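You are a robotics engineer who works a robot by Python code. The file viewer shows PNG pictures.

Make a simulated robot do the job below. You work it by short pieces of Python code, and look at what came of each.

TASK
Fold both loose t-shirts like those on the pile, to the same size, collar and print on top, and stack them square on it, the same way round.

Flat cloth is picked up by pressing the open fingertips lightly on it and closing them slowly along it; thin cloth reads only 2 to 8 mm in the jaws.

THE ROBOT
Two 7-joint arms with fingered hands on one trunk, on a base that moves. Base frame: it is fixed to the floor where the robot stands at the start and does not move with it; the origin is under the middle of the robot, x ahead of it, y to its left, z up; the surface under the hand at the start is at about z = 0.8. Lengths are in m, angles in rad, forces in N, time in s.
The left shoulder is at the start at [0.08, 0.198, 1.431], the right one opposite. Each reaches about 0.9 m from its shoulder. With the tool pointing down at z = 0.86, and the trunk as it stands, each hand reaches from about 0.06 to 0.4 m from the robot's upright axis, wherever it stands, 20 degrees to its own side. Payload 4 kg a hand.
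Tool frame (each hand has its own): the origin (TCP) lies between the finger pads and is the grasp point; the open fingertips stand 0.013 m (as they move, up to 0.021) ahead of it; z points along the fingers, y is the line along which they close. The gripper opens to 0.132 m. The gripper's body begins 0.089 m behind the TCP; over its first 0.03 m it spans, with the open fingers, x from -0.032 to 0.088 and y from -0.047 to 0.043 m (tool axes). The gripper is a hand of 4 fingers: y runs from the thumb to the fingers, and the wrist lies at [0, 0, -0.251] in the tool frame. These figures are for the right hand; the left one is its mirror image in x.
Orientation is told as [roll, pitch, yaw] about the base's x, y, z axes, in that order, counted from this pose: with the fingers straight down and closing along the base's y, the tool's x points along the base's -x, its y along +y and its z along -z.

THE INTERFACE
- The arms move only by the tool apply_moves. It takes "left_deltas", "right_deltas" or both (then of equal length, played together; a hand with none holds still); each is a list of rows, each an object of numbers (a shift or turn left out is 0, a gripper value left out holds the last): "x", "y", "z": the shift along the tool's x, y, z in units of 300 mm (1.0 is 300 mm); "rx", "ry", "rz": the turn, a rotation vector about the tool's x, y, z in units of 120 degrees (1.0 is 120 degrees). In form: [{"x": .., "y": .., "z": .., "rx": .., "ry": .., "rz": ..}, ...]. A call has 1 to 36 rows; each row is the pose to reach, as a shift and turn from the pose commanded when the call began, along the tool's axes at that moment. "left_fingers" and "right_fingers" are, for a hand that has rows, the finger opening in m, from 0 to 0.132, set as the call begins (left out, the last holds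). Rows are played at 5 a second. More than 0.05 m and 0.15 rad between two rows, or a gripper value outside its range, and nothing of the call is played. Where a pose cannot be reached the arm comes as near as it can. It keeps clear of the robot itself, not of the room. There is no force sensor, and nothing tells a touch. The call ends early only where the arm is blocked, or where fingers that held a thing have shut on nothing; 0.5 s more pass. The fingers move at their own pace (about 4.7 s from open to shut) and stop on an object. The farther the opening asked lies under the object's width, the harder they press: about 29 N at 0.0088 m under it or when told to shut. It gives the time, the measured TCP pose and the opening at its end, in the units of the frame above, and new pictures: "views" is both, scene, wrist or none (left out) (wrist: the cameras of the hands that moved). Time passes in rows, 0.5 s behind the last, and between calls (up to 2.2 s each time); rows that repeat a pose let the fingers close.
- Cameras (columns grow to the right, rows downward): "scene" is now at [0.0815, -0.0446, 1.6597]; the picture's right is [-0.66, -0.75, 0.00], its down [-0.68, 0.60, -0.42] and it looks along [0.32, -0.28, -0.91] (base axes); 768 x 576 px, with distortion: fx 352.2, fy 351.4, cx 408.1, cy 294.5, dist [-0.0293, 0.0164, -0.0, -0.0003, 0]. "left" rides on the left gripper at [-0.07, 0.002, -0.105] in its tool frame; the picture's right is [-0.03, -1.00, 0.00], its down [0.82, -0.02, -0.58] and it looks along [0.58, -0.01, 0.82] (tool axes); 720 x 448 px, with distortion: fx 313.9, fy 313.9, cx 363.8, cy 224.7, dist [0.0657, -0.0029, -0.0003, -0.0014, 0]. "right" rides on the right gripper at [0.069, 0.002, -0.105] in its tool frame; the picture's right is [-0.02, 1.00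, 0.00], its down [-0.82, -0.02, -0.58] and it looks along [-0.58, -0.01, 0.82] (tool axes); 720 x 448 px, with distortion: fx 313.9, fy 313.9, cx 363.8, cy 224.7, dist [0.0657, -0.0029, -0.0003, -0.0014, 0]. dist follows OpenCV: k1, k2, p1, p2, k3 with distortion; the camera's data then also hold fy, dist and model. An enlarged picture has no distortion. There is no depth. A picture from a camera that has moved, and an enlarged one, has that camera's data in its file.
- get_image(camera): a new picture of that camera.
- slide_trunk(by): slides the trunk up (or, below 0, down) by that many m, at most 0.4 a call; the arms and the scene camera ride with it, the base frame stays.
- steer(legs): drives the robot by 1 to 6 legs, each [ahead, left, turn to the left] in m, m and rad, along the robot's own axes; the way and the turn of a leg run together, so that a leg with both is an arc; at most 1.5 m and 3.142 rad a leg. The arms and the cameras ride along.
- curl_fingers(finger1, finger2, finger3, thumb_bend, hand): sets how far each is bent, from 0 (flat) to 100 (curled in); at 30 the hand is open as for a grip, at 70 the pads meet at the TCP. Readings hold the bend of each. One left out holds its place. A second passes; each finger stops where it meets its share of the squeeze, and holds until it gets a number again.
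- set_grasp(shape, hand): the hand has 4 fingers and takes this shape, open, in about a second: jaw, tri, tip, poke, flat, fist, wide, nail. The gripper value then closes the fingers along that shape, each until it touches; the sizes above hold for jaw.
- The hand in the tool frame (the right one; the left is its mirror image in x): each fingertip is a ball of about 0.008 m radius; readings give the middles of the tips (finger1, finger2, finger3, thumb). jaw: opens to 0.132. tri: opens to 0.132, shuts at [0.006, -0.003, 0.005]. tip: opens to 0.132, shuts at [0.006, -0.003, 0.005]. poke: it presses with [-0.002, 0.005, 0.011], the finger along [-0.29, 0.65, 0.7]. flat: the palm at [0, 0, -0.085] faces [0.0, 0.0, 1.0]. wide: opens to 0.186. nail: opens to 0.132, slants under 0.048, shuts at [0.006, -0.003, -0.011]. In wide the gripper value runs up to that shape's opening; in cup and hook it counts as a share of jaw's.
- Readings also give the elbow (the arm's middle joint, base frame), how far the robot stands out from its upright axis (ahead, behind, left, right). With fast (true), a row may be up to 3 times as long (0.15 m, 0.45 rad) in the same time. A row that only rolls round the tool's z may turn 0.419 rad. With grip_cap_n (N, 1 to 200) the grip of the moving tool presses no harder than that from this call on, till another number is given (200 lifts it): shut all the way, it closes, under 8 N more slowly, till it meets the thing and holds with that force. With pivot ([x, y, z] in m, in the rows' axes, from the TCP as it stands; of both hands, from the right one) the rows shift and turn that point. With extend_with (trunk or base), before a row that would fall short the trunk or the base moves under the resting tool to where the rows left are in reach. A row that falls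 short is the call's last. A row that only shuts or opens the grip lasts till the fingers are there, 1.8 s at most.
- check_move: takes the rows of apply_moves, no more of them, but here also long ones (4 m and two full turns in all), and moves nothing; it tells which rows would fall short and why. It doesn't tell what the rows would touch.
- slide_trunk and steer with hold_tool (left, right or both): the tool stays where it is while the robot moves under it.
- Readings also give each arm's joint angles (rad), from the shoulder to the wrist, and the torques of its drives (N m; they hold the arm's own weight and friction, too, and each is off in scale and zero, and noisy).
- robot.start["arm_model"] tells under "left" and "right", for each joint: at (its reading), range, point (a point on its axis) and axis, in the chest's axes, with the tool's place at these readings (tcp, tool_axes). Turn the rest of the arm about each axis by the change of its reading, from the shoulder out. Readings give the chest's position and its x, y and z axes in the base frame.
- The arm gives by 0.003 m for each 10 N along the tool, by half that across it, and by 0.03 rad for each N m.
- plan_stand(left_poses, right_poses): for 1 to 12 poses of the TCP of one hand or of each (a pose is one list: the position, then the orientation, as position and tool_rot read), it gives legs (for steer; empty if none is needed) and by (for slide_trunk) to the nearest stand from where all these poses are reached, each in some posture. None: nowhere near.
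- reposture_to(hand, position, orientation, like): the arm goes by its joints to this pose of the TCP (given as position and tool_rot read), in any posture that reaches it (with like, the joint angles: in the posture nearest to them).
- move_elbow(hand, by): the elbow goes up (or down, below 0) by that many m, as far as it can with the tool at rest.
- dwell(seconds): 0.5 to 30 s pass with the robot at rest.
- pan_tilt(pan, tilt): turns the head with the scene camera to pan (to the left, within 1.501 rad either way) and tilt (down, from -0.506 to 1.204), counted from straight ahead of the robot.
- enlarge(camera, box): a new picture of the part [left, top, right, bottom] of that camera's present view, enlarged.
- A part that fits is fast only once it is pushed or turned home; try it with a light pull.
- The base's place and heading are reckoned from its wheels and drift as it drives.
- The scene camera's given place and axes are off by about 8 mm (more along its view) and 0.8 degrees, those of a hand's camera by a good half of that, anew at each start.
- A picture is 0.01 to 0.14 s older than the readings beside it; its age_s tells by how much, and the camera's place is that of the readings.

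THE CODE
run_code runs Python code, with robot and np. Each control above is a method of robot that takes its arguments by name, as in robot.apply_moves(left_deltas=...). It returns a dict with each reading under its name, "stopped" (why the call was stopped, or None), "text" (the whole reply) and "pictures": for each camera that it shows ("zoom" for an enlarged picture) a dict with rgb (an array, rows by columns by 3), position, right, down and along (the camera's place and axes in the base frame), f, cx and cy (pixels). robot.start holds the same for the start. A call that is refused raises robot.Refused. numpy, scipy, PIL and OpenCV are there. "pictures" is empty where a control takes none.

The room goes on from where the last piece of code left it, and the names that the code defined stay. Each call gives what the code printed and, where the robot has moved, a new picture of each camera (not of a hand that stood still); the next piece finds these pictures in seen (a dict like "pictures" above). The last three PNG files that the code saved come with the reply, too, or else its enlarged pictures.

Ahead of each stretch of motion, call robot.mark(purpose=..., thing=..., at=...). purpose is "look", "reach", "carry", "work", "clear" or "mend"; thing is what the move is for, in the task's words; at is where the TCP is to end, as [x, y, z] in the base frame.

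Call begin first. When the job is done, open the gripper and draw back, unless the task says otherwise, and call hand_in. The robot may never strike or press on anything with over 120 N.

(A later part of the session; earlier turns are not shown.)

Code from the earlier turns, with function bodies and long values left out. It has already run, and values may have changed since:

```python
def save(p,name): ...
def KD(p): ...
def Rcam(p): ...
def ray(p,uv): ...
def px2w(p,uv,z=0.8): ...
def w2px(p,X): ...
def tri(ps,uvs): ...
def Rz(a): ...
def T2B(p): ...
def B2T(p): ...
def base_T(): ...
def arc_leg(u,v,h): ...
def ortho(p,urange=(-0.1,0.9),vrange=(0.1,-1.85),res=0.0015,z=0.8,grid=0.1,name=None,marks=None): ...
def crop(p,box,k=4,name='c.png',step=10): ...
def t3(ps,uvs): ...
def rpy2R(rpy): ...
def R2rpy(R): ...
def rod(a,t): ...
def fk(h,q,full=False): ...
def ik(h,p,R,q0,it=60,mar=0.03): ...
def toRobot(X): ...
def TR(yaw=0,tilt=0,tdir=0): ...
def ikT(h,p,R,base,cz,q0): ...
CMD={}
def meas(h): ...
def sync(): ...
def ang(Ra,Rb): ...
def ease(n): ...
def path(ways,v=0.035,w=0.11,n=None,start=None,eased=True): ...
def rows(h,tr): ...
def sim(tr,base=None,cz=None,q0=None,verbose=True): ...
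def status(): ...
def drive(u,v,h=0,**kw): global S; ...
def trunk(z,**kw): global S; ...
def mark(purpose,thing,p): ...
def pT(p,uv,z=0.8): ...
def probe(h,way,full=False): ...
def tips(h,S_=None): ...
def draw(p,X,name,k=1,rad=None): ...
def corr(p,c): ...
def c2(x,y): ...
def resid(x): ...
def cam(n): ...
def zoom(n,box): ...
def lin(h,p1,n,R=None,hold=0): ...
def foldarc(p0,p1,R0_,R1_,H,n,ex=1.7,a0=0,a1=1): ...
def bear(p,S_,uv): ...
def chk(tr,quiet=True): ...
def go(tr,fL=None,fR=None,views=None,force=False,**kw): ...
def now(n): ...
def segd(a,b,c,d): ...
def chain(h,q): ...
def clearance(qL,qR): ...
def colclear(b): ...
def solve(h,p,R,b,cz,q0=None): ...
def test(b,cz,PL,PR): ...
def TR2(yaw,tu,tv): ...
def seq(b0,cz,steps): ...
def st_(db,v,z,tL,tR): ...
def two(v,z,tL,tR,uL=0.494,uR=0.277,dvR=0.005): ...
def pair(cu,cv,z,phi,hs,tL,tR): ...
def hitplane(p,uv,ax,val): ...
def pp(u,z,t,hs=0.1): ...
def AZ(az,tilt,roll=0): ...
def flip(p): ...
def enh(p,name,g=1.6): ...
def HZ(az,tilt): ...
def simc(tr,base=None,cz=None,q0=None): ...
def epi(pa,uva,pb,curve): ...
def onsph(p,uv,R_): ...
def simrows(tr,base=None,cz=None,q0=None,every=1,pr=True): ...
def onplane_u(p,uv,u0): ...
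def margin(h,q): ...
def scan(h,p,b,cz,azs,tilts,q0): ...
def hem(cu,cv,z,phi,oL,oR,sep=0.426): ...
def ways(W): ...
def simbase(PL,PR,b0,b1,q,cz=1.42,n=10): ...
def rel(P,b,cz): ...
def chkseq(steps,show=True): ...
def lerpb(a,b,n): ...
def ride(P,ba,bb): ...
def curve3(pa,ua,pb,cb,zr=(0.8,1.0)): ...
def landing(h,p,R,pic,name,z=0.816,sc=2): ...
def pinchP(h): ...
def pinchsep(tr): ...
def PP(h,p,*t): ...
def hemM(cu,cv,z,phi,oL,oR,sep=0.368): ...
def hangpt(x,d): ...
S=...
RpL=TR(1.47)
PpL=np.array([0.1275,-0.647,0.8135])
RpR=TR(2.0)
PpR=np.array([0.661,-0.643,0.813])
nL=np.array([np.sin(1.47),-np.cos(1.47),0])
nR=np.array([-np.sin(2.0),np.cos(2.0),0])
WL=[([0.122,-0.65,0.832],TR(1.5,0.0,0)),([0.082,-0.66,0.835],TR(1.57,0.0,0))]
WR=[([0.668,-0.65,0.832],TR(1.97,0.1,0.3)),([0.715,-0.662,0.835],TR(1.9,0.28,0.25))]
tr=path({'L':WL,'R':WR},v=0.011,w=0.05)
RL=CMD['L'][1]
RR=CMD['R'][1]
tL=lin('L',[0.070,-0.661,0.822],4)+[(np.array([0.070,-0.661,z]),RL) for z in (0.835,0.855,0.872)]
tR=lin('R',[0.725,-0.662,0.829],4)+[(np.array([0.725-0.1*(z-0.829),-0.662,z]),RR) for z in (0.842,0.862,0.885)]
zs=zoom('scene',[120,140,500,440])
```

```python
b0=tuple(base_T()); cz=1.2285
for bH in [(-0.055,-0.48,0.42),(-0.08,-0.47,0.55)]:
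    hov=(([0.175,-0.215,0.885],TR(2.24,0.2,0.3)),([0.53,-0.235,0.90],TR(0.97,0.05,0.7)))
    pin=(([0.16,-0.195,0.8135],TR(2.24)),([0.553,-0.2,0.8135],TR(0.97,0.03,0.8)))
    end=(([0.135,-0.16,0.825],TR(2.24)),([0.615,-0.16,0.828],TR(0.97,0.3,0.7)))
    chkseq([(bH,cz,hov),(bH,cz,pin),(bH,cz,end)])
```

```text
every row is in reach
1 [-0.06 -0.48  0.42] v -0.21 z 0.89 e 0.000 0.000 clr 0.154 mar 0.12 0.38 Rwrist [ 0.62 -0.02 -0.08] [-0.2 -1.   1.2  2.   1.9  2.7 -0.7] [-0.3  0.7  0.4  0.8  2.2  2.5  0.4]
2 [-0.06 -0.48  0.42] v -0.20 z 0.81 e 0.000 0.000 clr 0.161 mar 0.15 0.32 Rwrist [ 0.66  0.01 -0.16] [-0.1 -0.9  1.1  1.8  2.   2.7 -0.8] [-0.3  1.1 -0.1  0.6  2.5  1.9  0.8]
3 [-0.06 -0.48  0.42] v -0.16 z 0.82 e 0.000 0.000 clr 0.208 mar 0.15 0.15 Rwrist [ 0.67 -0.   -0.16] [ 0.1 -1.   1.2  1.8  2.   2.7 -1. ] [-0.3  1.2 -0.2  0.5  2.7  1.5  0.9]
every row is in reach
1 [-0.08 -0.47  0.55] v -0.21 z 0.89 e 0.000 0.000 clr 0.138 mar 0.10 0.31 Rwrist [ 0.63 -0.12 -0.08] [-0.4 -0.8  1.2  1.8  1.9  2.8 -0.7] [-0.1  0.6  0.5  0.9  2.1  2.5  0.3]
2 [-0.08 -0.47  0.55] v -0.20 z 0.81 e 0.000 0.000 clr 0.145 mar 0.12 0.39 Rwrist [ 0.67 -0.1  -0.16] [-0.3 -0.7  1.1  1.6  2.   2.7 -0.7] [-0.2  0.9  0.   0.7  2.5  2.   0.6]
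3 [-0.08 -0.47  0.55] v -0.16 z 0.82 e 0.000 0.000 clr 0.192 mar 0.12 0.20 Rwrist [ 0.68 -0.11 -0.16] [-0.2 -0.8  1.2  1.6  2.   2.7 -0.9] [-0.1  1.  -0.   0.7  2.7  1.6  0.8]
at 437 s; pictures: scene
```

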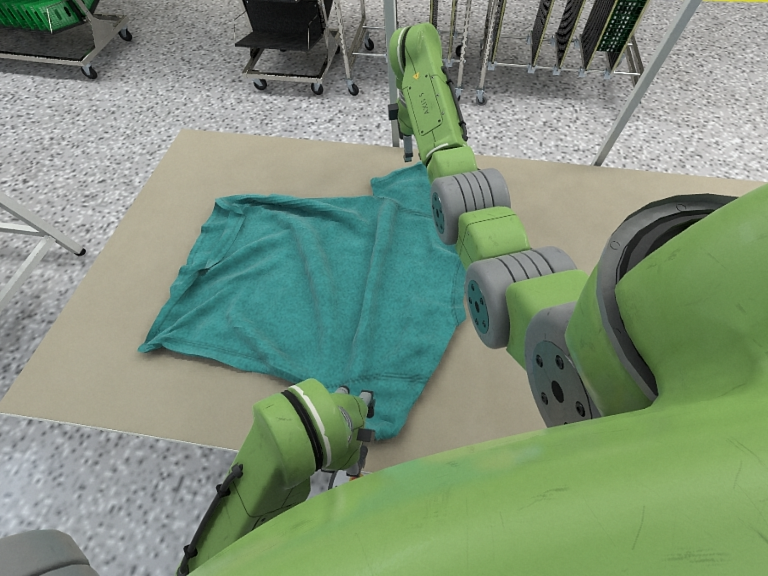

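```python
bH=(-0.07,-0.465,0.5)
hov=(([0.155,-0.18,0.88],TR(2.24,0.17,0.3)),([0.535,-0.225,0.89],TR(0.97,0.05,0.7)))
pre=[ride(h,bH,b0) for h in hov]; print([p[0].round(3) for p in pre])
mR=(np.array(CMD['R'][0])*0.6+pre[1][0]*0.4+[-0.01,0,0.015],TR(1.55,0.2,0.4)); mL=(np.array(CMD['L'][0])*0.5+pre[0][0]*0.5+[0.01,0,0.008],TR(1.95,0.2,0.1))
tr=path({'L':[mL,pre[0]],'R':[mR,pre[1]]},v=0.04,w=0.14); simc(tr)
mark('reach','teal t-shirt: its two hem corners, to pull it flat',[0.553,-0.2,0.8135])
r=go(tr,fL=0.036,fR=0.04)
r=drive(*bH); status()
zl=zoom('left',[250,60,520,320]); enh(zl,'/tmp/z1.png'); zr=zoom('right',[230,40,520,320]); enh(zr,'/tmp/z2.png')
```

```text
[array([ 0.131, -0.479,  0.88 ]), array([ 0.513, -0.494,  0.89 ])]
n 8 err L 0.000 R 0.000 dq 0.14 0.15 clear 0.153 maxsep 0.621 [-0.22 -0.92  1.23  1.89  1.94  2.75 -0.81] [-0.2   0.67  0.45  0.84  2.18  2.47  0.34]
t 442.3 base [-0.072 -0.46   0.486] chest 1.2284 stopped None
L [ 0.1537 -0.1751  0.8799] err [0. 0. 0.] 0.000 w 0.0354 tipz [0.0049, 0.0054, 0.0046, 0.0046] q [-0.216, -0.934, 1.227, 1.906, 1.943, 2.754, -0.808]
R [ 0.5347 -0.2236  0.8894] err [0. 0. 0.] 0.000 w 0.0412 tipz [0.0052, 0.0053, 0.0054, 0.005] q [-0.206, 0.661, 0.461, 0.848, 2.169, 2.484, 0.332]
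at 442 s; pictures: scene, right, left, z1.png, z2.png
```

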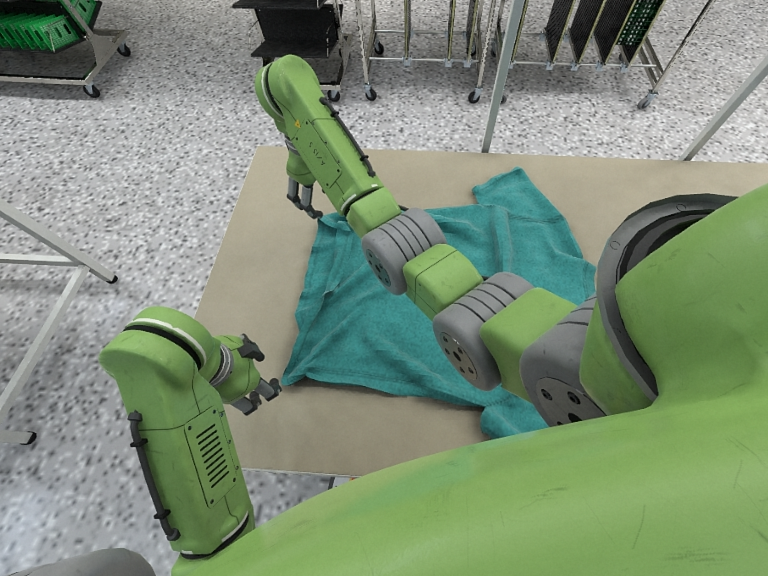

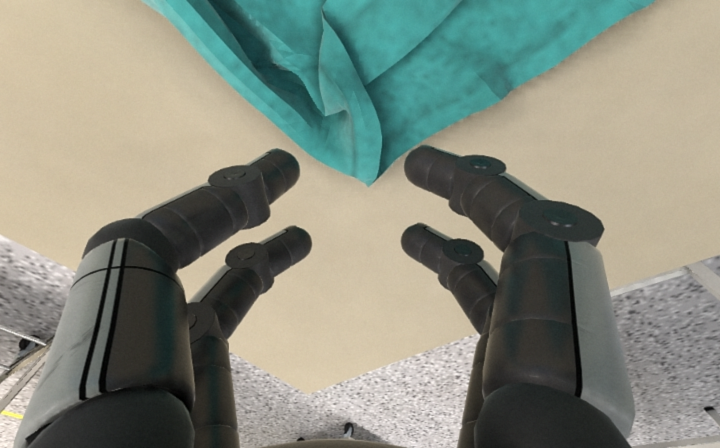

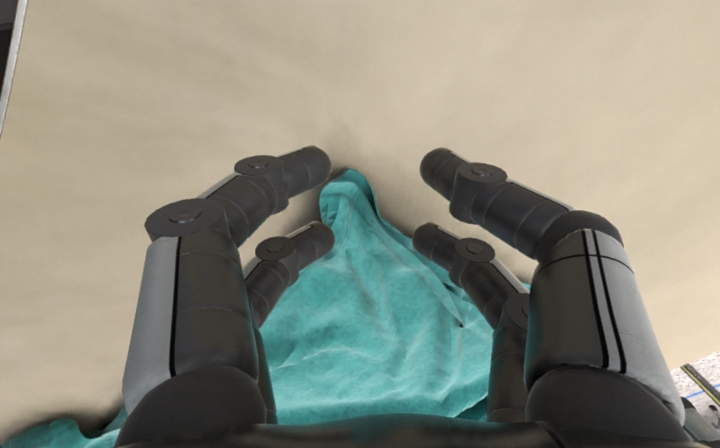

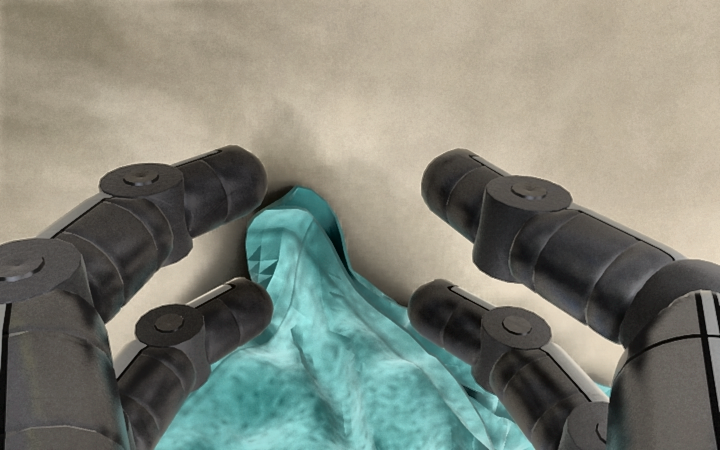

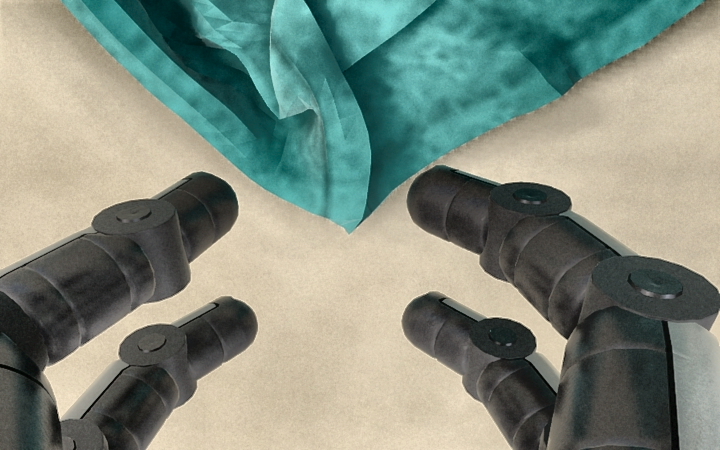

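```python
tipR=np.ravel(pT(zr,(350,233),0.803)); tipL=np.ravel(pT(zl,(295,190),0.808)); print(tipR,tipL)
zs=zoom('scene',[270,190,400,410]); enh(zs,'/tmp/z1.png')
RpR=TR(0.9); PpR=np.r_[tipR[:2],0.813]-np.array([np.cos(0.9),np.sin(0.9),0])*(0.023-0.018)
RpL=TR(2.24); PpL=np.r_[tipL[:2],0.8135]-np.array([np.cos(2.24),np.sin(2.24),0])*(0.02-0.018)
landing('L',PpL,RpL,zl,'/tmp/l.png',z=0.808,sc=1); landing('R',PpR,RpR,zr,'/tmp/r.png',z=0.805,sc=1); print(PpL,PpR)
```

```text
[ 0.5527 -0.1885  0.803 ] [ 0.1637 -0.1936  0.808 ]
[ 0.165  -0.1952  0.8135] [ 0.5496 -0.1924  0.813 ]
at 442 s; pictures: z1.png, l.png, r.png
```

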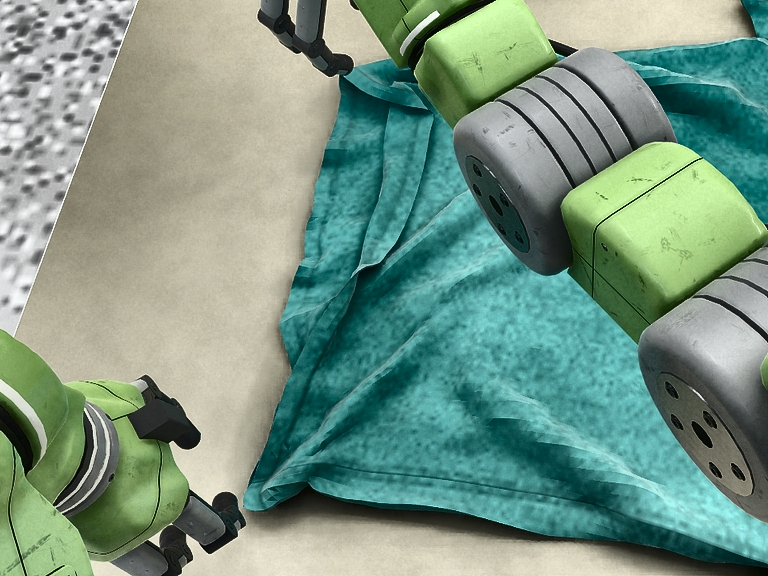

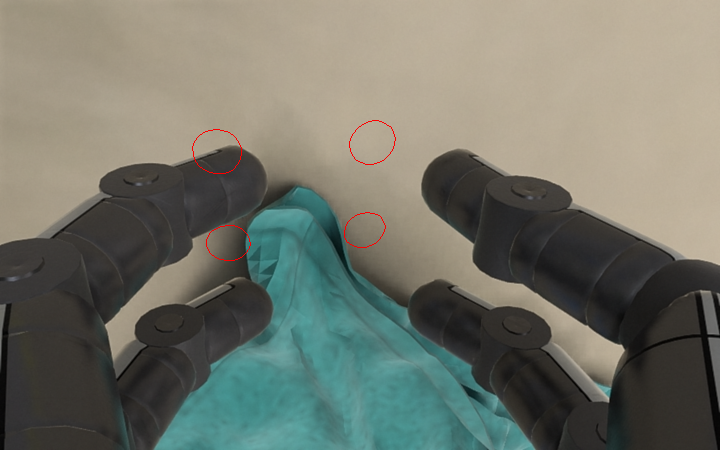

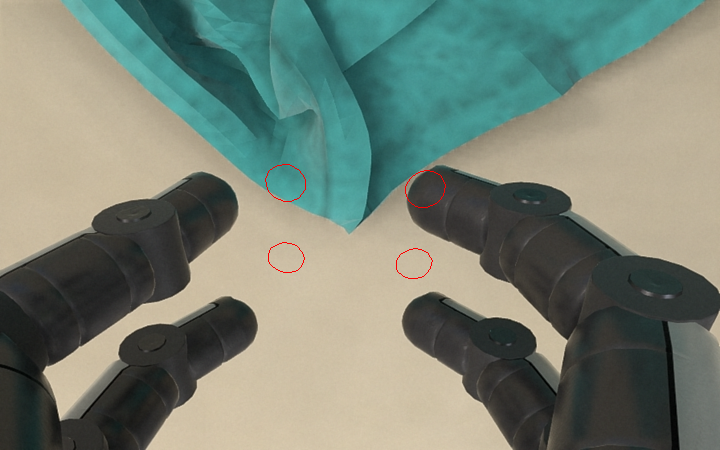

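```python
PpR2=PpR-0.007*RpR[:,1]; PpL2=PpL.copy()
tr=path({'L':[(PpL2+[0,0,0.03],RpL),(PpL2,RpL)],'R':[(PpR2+[0,0,0.03],RpR),(PpR2,RpR)]},v=0.018,w=0.08); simc(tr)
r=go(tr,fL=0.039,fR=0.047); status()
r=go({'L':lin('L',PpL2+[0,0,0.0003],6,hold=2),'R':lin('R',PpR2+[0,0,0.0003],6,hold=2)},fL=0,fR=0); status()
enh(zoom('left',[260,90,480,290]),'/tmp/z1.png'); enh(zoom('right',[250,70,470,290]),'/tmp/z2.png')
```

```text
n 5 err L 0.000 R 0.000 dq 0.11 0.14 clear 0.140 maxsep 0.390 [-0.29 -0.76  1.12  1.67  1.95  2.75 -0.72] [-0.22  1.05 -0.02  0.57  2.5   1.96  0.74]
t 443.8 base [-0.072 -0.46   0.486] chest 1.2288 stopped None
L [ 0.165  -0.1958  0.8147] err [ 0.  -0.6  1.2] 0.005 w 0.039 tipz [0.005, 0.004, 0.0043, 0.0053] q [-0.297, -0.831, 1.206, 1.625, 2.039, 2.651, -0.628]
R [ 0.5553 -0.1971  0.8145] err [ 0.3 -0.3  1.5] 0.006 w 0.0472 tipz [0.0058, 0.0044, 0.0052, 0.0051] q [-0.218, 0.998, 0.03, 0.611, 2.478, 2.004, 0.71]
t 448.4 base [-0.072 -0.46   0.486] chest 1.2286 stopped None
L [ 0.165  -0.196   0.8155] err [-0.  -0.8  1.7] 0.002 w 0.0 tipz [0.006, 0.0051, 0.0063, 0.0061] q [-0.3, -0.833, 1.216, 1.616, 2.028, 2.658, -0.63]
R [ 0.5553 -0.1971  0.8153] err [ 0.3 -0.3  2. ] 0.005 w 0.0 tipz [0.0055, 0.0061, 0.0062, 0.0064] q [-0.22, 1.002, 0.03, 0.609, 2.477, 2.004, 0.709]
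at 449 s; pictures: scene, right, left, z1.png, z2.png
```

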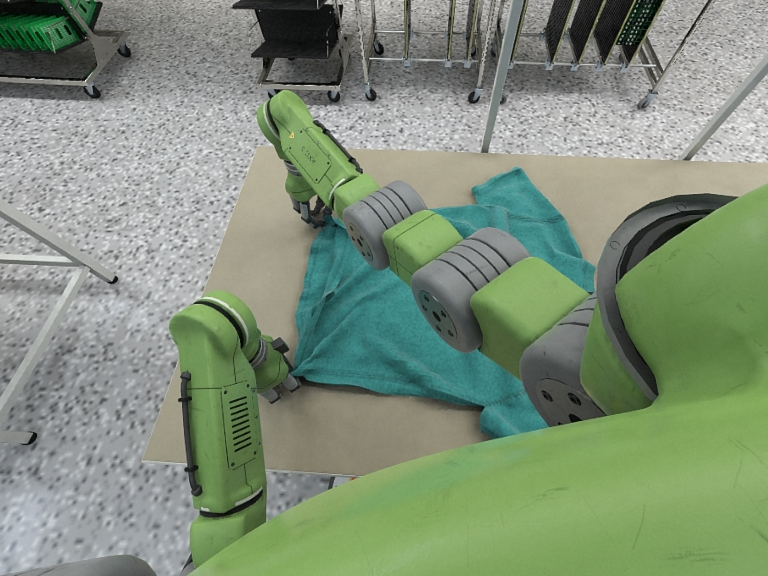

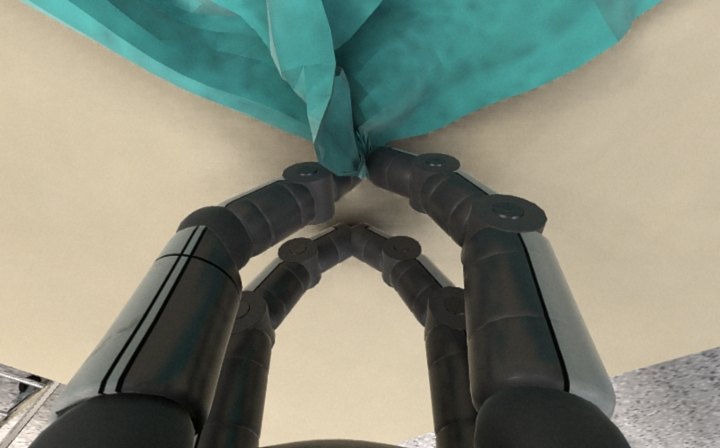

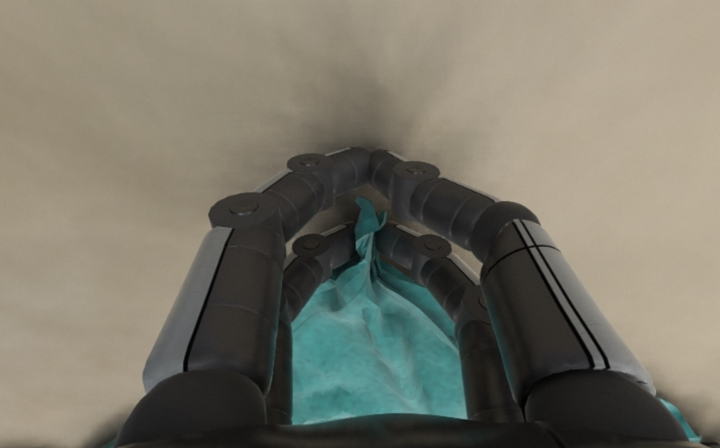

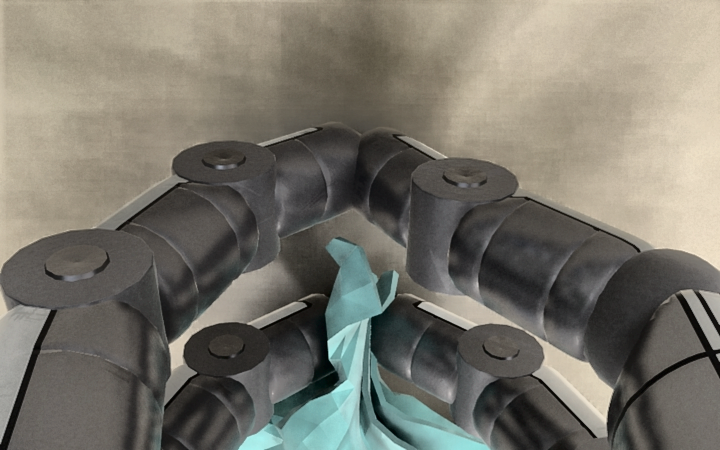

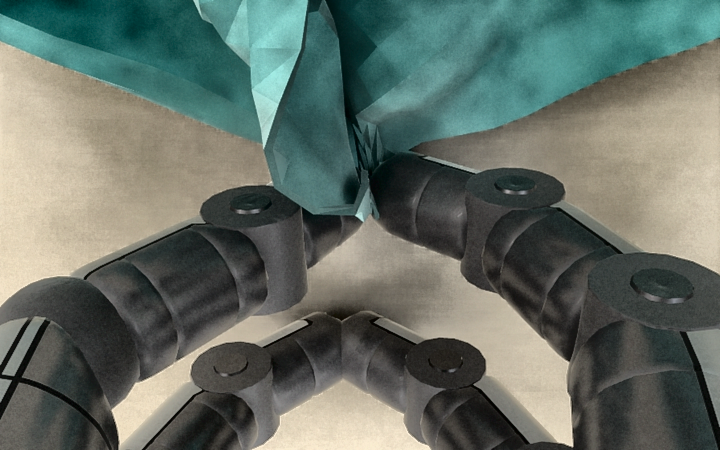

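```python
OFFS={'L':np.array([0.018,0,0.005]),'R':np.array([0.018,0,0.005])}
print(pinchP('L'),pinchP('R'))
W=[(PP('L',[0.173,-0.205,0.835],2.24,0.04,0.3),PP('R',[0.56,-0.205,0.838],0.88,0.1,0.7)),
   (PP('L',[0.162,-0.188,0.848],2.3,0.08,0.3),PP('R',[0.592,-0.188,0.848],0.85,0.22,0.7))]
tr=path(ways(W),v=0.011,w=0.05); simc(tr)
mark('work','teal t-shirt: pull it flat by its hem corners',W[-1][1][0])
r=go(tr); status()
zs=zoom('scene',[240,150,620,440]); im=ortho(zs,(-0.02,0.8),(-0.08,-1.0),0.001,0.806,0.1,'/tmp/o1.png'); enh(zoom('scene',[260,180,440,420]),'/tmp/z1.png')
```

```text
[ 0.1762 -0.2093  0.8088] [ 0.5439 -0.2109  0.8083]
n 7 err L 0.000 R 0.000 dq 0.03 0.06 clear 0.142 maxsep 0.453 [-0.2  -0.95  1.29  1.75  2.01  2.67 -0.68] [-0.2   0.99  0.05  0.71  2.56  1.85  0.82]
t 451.9 base [-0.072 -0.46   0.486] chest 1.2286 stopped None
L [ 0.1502 -0.1751  0.8525] err [ 0.6 -0.4  0.1] 0.003 w 0.0 tipz [0.006, 0.0051, 0.0063, 0.0061] q [-0.209, -0.958, 1.29, 1.754, 2.009, 2.681, -0.681]
R [ 0.6032 -0.1758  0.8569] err [ 0.5 -0.3  0.1] 0.003 w 0.0 tipz [0.0055, 0.0061, 0.0062, 0.0064] q [-0.195, 0.953, 0.08, 0.744, 2.541, 1.887, 0.803]
at 453 s; pictures: scene, right, left, o1.png, z1.png
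```

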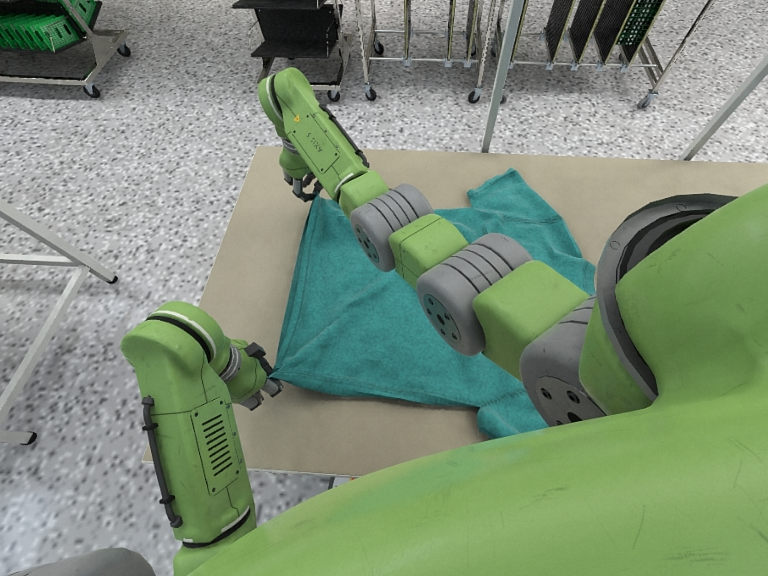

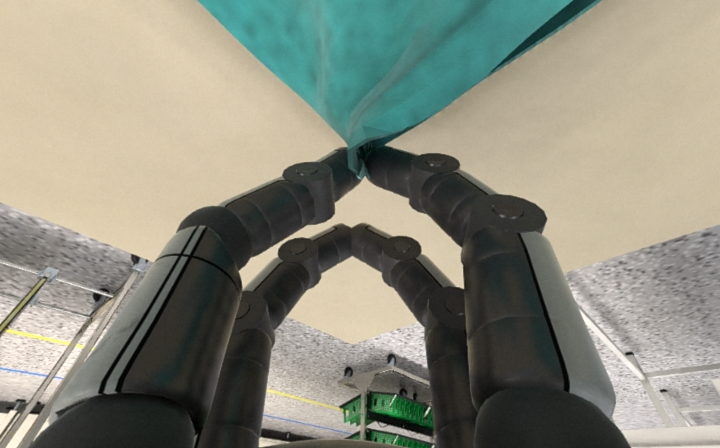

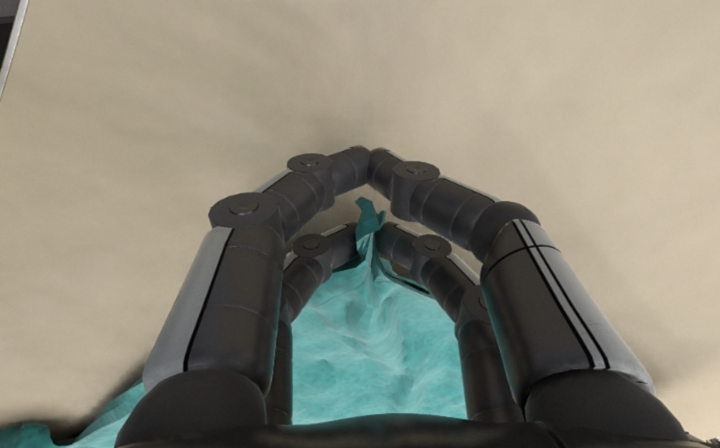

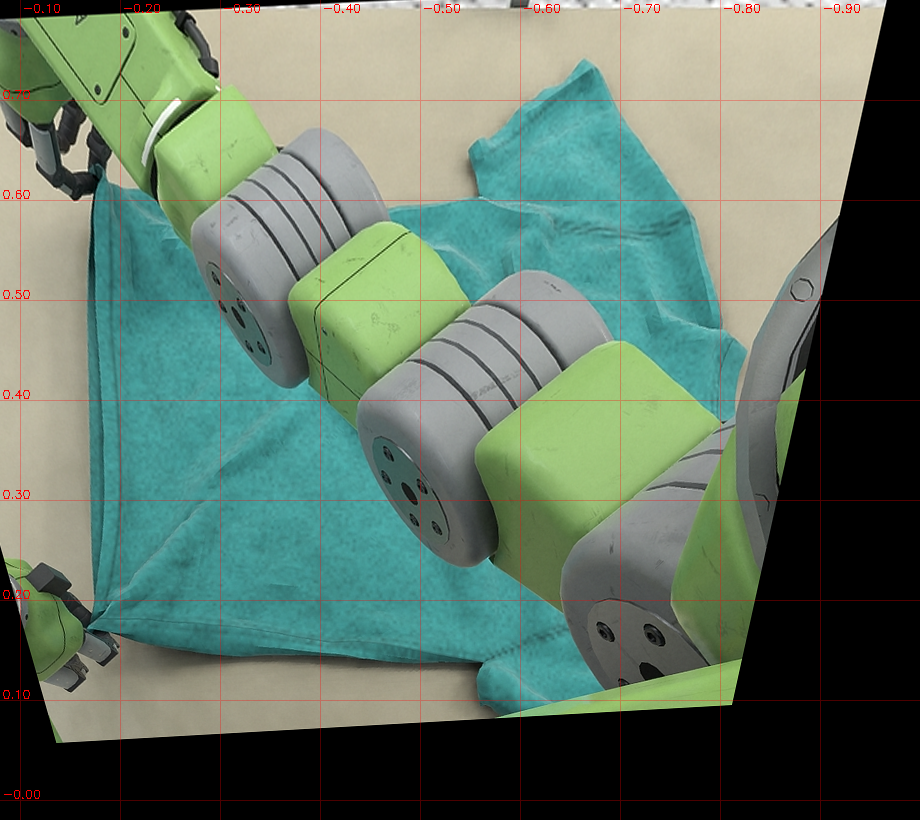

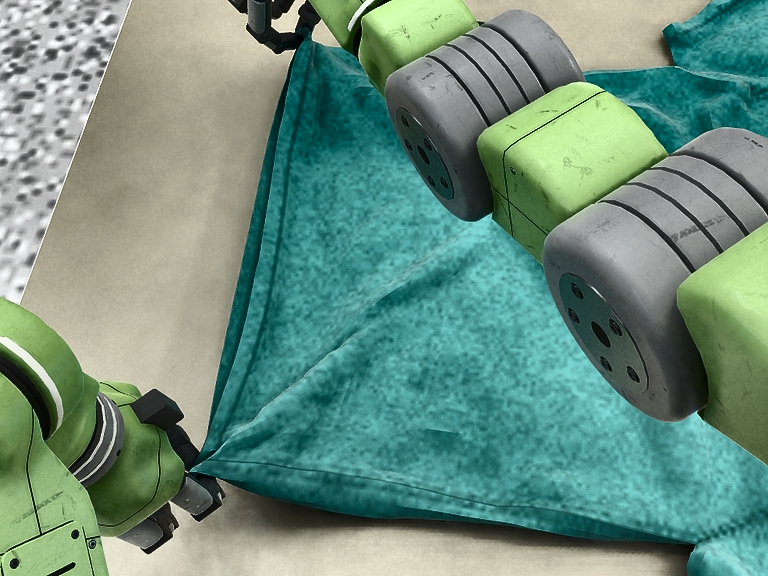

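```python
W=[(PP('L',[0.168,-0.181,0.812],2.3,0.0,0.3),PP('R',[0.598,-0.179,0.812],0.85,0.22,0.7))]
tr=path(ways(W),v=0.011,w=0.05); simc(tr); print([w[0].round(3) for w in W[0]])
r=go(tr); status()
pR,RR=CMD['R']
mark('clear','teal t-shirt',[0.5,-0.3,0.92])
tR=lin('R',pR+[0.002,0.002,0.002],3)+[(pR+[0.005,0.005,z],RR) for z in (0.012,0.03,0.055)]
r=go({'R':tR},fR=0.034); status()
```

```text
n 4 err L 0.000 R 0.000 dq 0.04 0.08 clear 0.175 maxsep 0.453 [-0.18 -0.85  1.23  1.61  2.03  2.65 -0.69] [-0.2   1.14 -0.1   0.52  2.67  1.6   0.94]
[array([ 0.156, -0.168,  0.817]), array([ 0.609, -0.166,  0.821])]
t 456.5 base [-0.072 -0.46   0.486] chest 1.2286 stopped None
L [ 0.1557 -0.1682  0.8167] err [-0.3 -0.7 -0.3] 0.004 w 0.0 tipz [0.006, 0.0051, 0.0063, 0.0061] q [-0.188, -0.852, 1.232, 1.618, 2.03, 2.66, -0.684]
R [ 0.6089 -0.1668  0.821 ] err [ 0.2 -0.4  0.2] 0.001 w 0.0 tipz [0.0055, 0.0061, 0.0062, 0.0064] q [-0.201, 1.072, -0.049, 0.59, 2.644, 1.662, 0.908]
t 458.5 base [-0.072 -0.46   0.486] chest 1.2286 stopped None
L [ 0.1555 -0.1682  0.817 ] err [-0.5 -0.6 -0. ] 0.003 w 0.0 tipz [0.006, 0.0051, 0.0063, 0.0061] q [-0.188, -0.853, 1.232, 1.62, 2.03, 2.658, -0.682]
R [ 0.6139 -0.1612  0.8764] err [0.1 0.2 0.6] 0.005 w 0.0348 tipz [0.0053, 0.0065, 0.0051, 0.0052] q [-0.202, 1.089, 0.03, 0.609, 2.573, 1.819, 0.841]
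at 459 s; pictures: scene, right, left
```

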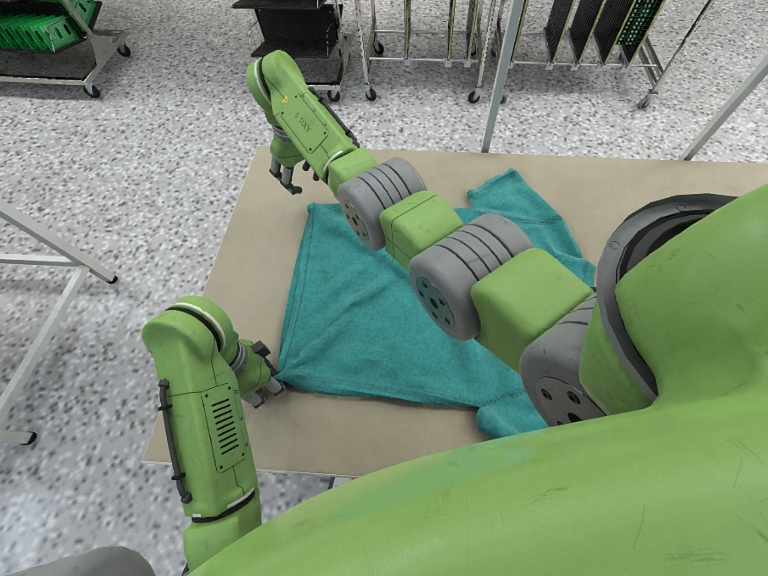

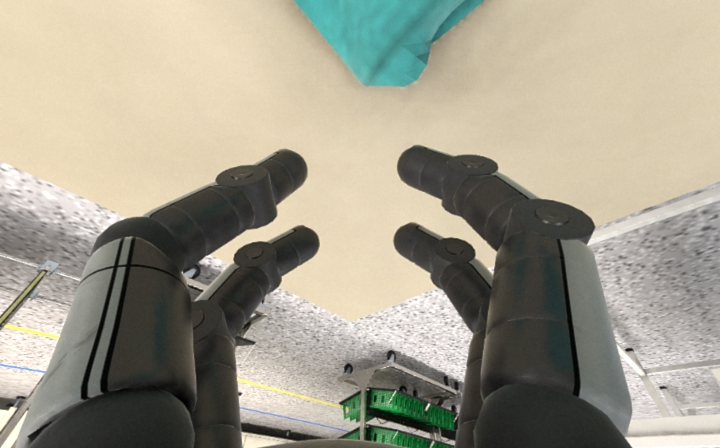

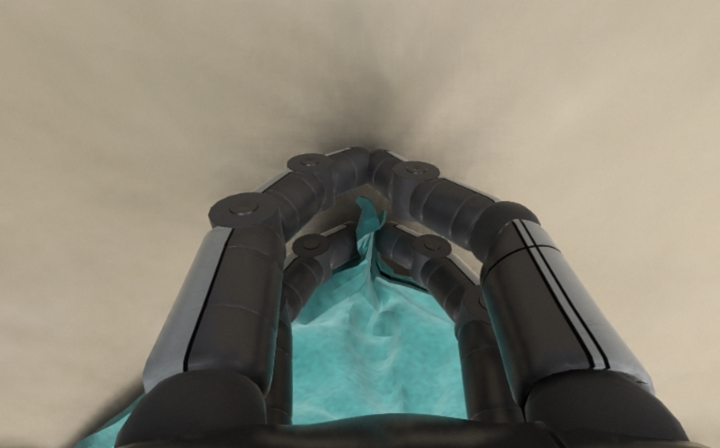

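```python
b0=tuple(base_T()); bN=(-0.15,-0.48,0.0); cz=1.385
Rup=(CMD['R'][0]+[0,0,cz-1.2286],CMD['R'][1])
hovR=([0.095,-0.665,0.90],TR(1.2,0.0,0))
st=[(b0,cz,(CMD['L'],Rup))]+[(b,cz,(CMD['L'],ride(Rup,b0,b))) for b in lerpb(b0,bN,3)]+[(bN,cz,(CMD['L'],([0.33,-0.64,0.97],TR(0.8,0.1,0)))),(bN,cz,(CMD['L'],hovR)),(bN,cz,(CMD['L'],([0.08,-0.65,0.8135],TR(1.2))))]
chkseq(st)
```

```text
every row is in reach
1 [-0.07 -0.46  0.49] v -0.17 z 0.82 e 0.000 0.000 clr 0.241 mar 0.42 0.27 Rwrist [ 0.69 -0.07 -0.11] [-0.2 -0.5  0.5  1.6  2.4  2.1 -0.3] [-0.2  1.1 -0.   0.6  2.6  1.8  0.9]
2 [-0.1  -0.47  0.32] v -0.17 z 0.82 e 0.000 0.000 clr 0.268 mar 0.42 0.27 Rwrist [ 0.69 -0.07 -0.11] [ 0.  -0.5  0.5  1.7  2.4  2.1 -0.3] [-0.2  1.1 -0.   0.6  2.6  1.8  0.9]
3 [-0.12 -0.47  0.16] v -0.17 z 0.82 e 0.000 0.000 clr 0.266 mar 0.41 0.27 Rwrist [ 0.69 -0.07 -0.11] [ 0.2 -0.6  0.6  1.7  2.4  2.1 -0.4] [-0.2  1.1 -0.   0.6  2.6  1.8  0.9]
4 [-0.15 -0.48  0.  ] v -0.17 z 0.82 e 0.000 0.000 clr 0.259 mar 0.41 0.27 Rwrist [ 0.69 -0.07 -0.11] [ 0.5 -0.6  0.6  1.7  2.4  2.1 -0.4] [-0.2  1.1 -0.   0.6  2.6  1.8  0.9]
5 [-0.15 -0.48  0.  ] v -0.17 z 0.82 e 0.000 0.000 clr 0.242 mar 0.41 0.25 Rwrist [ 0.45 -0.16 -0.16] [ 0.5 -0.6  0.6  1.7  2.4  2.1 -0.4] [-0.1 -0.2  0.8  1.5  2.1  2.6 -0.2]
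6 [-0.15 -0.48  0.  ] v -0.17 z 0.82 e 0.000 0.000 clr 0.247 mar 0.41 0.29 Rwrist [ 0.24 -0.18 -0.23] [ 0.5 -0.6  0.6  1.7  2.4  2.1 -0.4] [-0.1 -0.9  0.6  2.1  2.3  2.3 -0.4]
7 [-0.15 -0.48  0.  ] v -0.17 z 0.82 e 0.000 0.000 clr 0.253 mar 0.41 0.35 Rwrist [ 0.23 -0.17 -0.32] [ 0.5 -0.6  0.6  1.7  2.4  2.1 -0.4] [-0.2 -0.7  0.3  2.   2.5  1.9 -0.1]
at 461 s; pictures: scene
```

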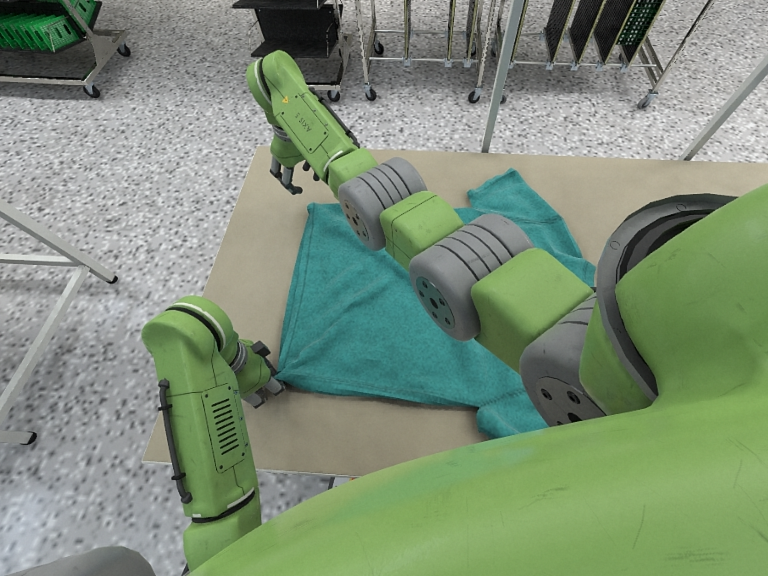

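```python
mark('reach','teal t-shirt: the near sleeve, for the first side fold',[0.08,-0.65,0.8135])
r=trunk(1.385,hold_tool='left'); print(meas('L')[0])
r=drive(*bN,hold_tool='left'); status()
t=path({'R':[([0.33,-0.64,0.975],TR(0.8,0.1,0)),([0.10,-0.675,0.905],TR(1.2))]},v=0.044,w=0.13)
r=go(t,fR=0.04)
r=robot.pan_tilt(pan=0.0,tilt=1.1); S=dict(r); status()
```

```text
[ 0.156  -0.1679  0.8156]
t 467.6 base [-0.105 -0.469  0.295] chest 1.3007 stopped None
L [ 0.1551 -0.1674  0.8156] err [0. 0. 0.] 0.000 w 0.0 tipz [0.006, 0.0051, 0.0063, 0.0061] q [0.07, -0.777, 0.981, 1.627, 2.29, 2.32, -0.49]
R [ 0.6283 -0.3115  0.9629] err [0. 0. 0.] 0.000 w 0.035 tipz [0.0053, 0.0065, 0.0051, 0.0052] q [-0.201, 1.051, 0.178, 0.506, 2.569, 1.829, 0.836]
right hand would fall short: row 10, 11, 12, 13, 14, 15, 16, 17, 18 (row 10: the arm would meet the robot's body; short by 0.011 m and 0.0 rad; no clear posture reaches the last pose from here; it does with the base 0.071 m ahead and 0.071 to the left; with extend_with the robot looks for a place from which the rows are in reach)
Traceback (most recent call last):
  File "code178", line 5, in <module>
    r=go(t,fR=0.04)
  File "code37", line 10, in go
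    if not force and not chk(tr): raise RuntimeError('not in reach; nothing moved')
                                  ^^^^^^^^^^^^^^^^^^^^^^^^^^^^^^^^^^^^^^^^^^^^^^^^^
RuntimeError: not in reach; nothing moved
at 468 s; pictures: scene, right
```

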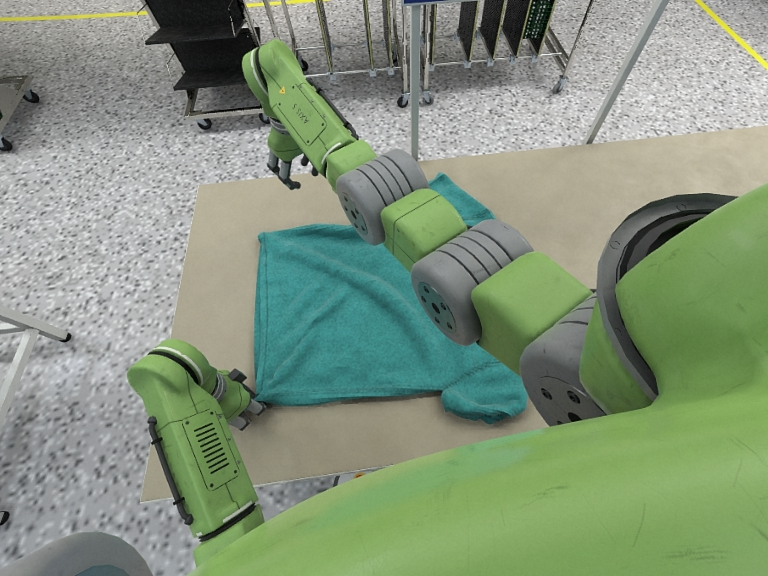

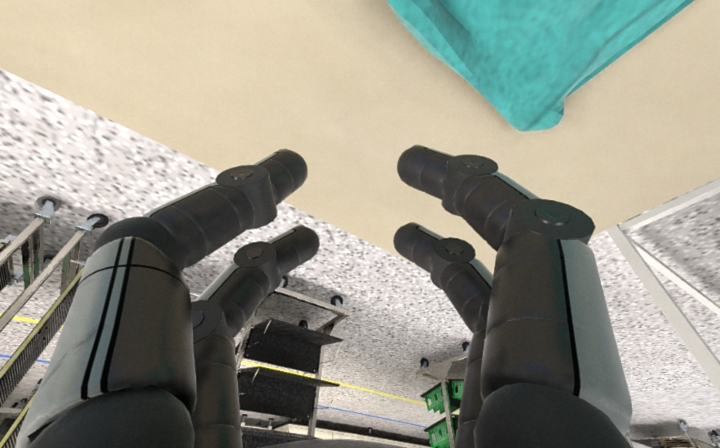

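```python
print(S['text'][:1800]); print([k for k in S.keys()])
```

```text
time: 467.6
left_position: [0.5216, 0.1811, 0.8156]
left_tool_rot: [0.005, 0.0, 1.906]
left_gripper_width: 0.0
left_shape: jaw
left_bend: [70.0, 69.0, 70.0, 70.0]
left_fingertips: [[-0.0176, 0.0076, 0.006], [0.0183, 0.0093, 0.0051], [0.0182, -0.0072, 0.0063], [-0.0178, -0.0008, 0.0061]]
left_joint angles: [0.07, -0.777, 0.981, 1.627, 2.29, 2.32, -0.49]
left_joint torques: [-0.11, 2.11, 9.95, 9.86, -0.25, 0.0, 0.06]
left_elbow: [0.216, 0.19, 1.024]
right_position: [0.9034, -0.1334, 0.9629]
right_tool_rot: [-0.033, -0.22, 0.267]
right_gripper_width: 0.035
right_shape: jaw
right_bend: [60.0, 60.0, 60.0, 59.0]
right_fingertips: [[0.018, 0.0242, 0.0053], [-0.0178, 0.0256, 0.0065], [-0.0183, -0.0237, 0.0051], [0.0188, -0.0238, 0.0052]]
right_joint angles: [-0.201, 1.051, 0.178, 0.506, 2.569, 1.829, 0.836]
right_joint torques: [-0.09, 27.82, 10.94, 7.21, -0.11, -0.16, 0.11]
right_elbow: [0.54, -0.172, 1.195]
trunk travel left (down, up): [-0.71, 0.13]
robot x, y, heading: [0.1657, 0.0019, -0.099]
stands out: [0.79, 0.28, 0.3, 0.28]
chest position: [0.1686, -0.0001, 1.3007]
chest axes: [[0.9952, -0.0975, -0.0024], [0.0974, 0.9952, -0.0004], [0.0025, 0.0001, 1.0]]
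head pan, tilt: [-0.452, 1.1]
cut short: leg 1
['stopped', 'text', 'time', 'left_position', 'left_tool_rot', 'left_gripper_width', 'left_shape', 'left_bend', 'left_fingertips', 'left_joint angles', 'left_joint torques', 'left_elbow', 'right_position', 'right_tool_rot', 'right_gripper_width', 'right_shape', 'right_bend', 'right_fingertips', 'right_joint angles', 'right_joint torques', 'right_elbow', 'trunk travel left (down, up)', 'robot x, y, heading', 'stands out', 'chest position', 'chest axes', 'head pan, tilt', 'cut short', 'pictures']
at 468 s; pictures: none, as the robot has not moved
```

```python
bN=(-0.215,-0.465,0.0)
r=drive(*bN,hold_tool='left'); status(); print(S.get('cut short'))
```

```text
t 471.8 base [-0.123 -0.474  0.249] chest 1.3007 stopped None
L [ 0.1536 -0.1676  0.8157] err [0. 0. 0.] 0.000 w 0.0 tipz [0.006, 0.0051, 0.0063, 0.0061] q [0.113, -0.75, 0.988, 1.597, 2.281, 2.332, -0.499]
R [ 0.6171 -0.345   0.9636] err [0. 0. 0.] 0.000 w 0.035 tipz [0.0053, 0.0065, 0.0051, 0.0052] q [-0.202, 1.049, 0.182, 0.508, 2.567, 1.831, 0.836]
leg 1
at 472 s; pictures: scene, right
```

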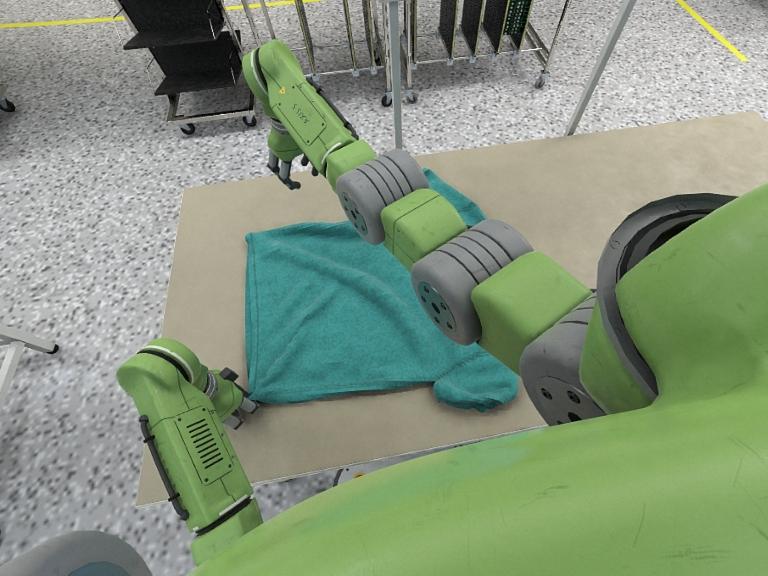

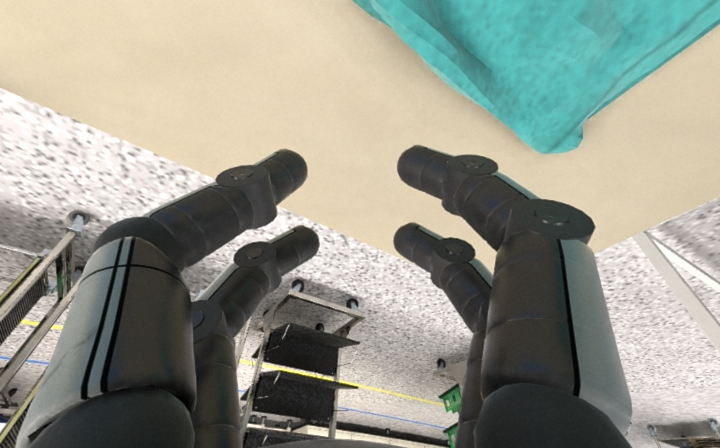

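```python
pL,RL=CMD['L']
r=go({'L':lin('L',pL+[0.002,0,0.02],2)})
bN=(-0.19,-0.47,0.0)
r=drive(*bN,hold_tool='left'); status(); print(S.get('cut short'))
```

```text
t 476.1 base [-0.123 -0.473  0.243] chest 1.3007 stopped None
L [ 0.1563 -0.1673  0.835 ] err [0. 0. 0.] 0.000 w 0.0 tipz [0.006, 0.0051, 0.0063, 0.0061] q [0.119, -0.773, 1.059, 1.59, 2.225, 2.414, -0.552]
R [ 0.6174 -0.349   0.9628] err [0. 0. 0.] 0.000 w 0.035 tipz [0.0053, 0.0065, 0.0051, 0.0052] q [-0.201, 1.051, 0.18, 0.506, 2.567, 1.829, 0.836]
leg 1
at 476 s; pictures: scene, right, left
```

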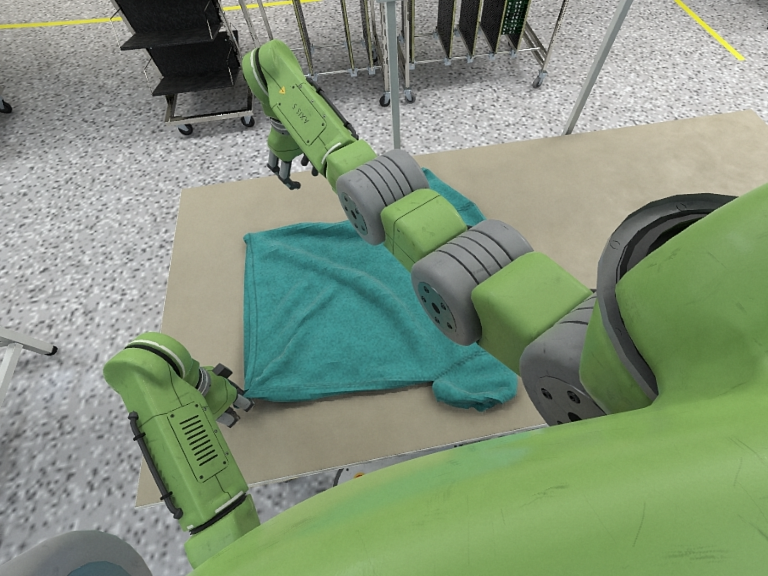

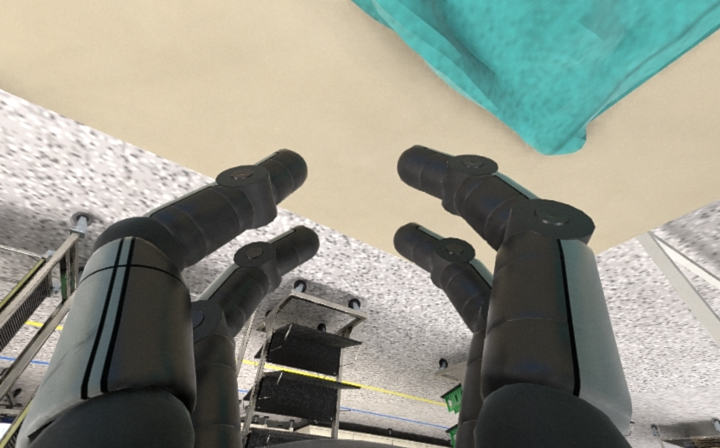

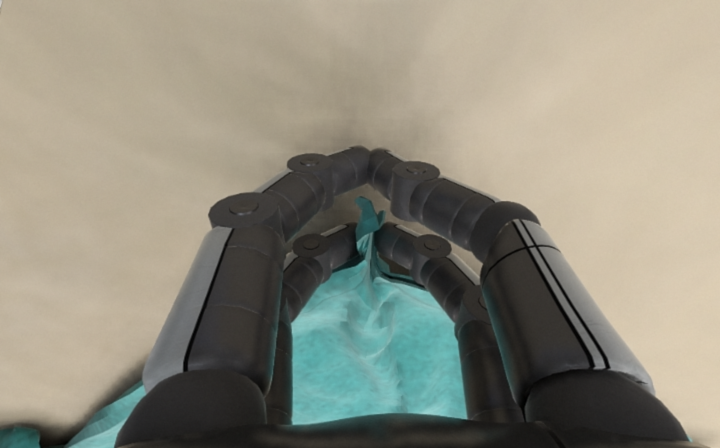

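```python
b0=tuple(base_T()); cz=S['chest position'][2]
for bN in [(-0.19,-0.47,0.0),(-0.24,-0.43,0.0)]:
    st=[(b,cz,(CMD['L'],ride(CMD['R'],b0,b))) for b in lerpb(b0,bN,12)]
    chkseq(st,False)
st=[(b0,z,(CMD['L'],(CMD['R'][0]+[0,0,z-cz],CMD['R'][1]))) for z in np.linspace(cz,1.4,8)[1:]]
chkseq(st,False)
print(S['left_elbow'], [x.round(3) for x in chain('L',np.array(S['left_joint angles']))])
```

```text
every row is in reach
every row is in reach
every row is in reach
[0.221, 0.19, 1.03] [array([ 0.078,  0.199, -0.   ]), array([-0.038,  0.185, -0.12 ]), array([ 0.043,  0.195, -0.271]), array([ 0.343,  0.231, -0.213]), array([ 0.341,  0.23 , -0.395]), array([ 0.341,  0.229, -0.465])]
at 479 s; pictures: scene
```

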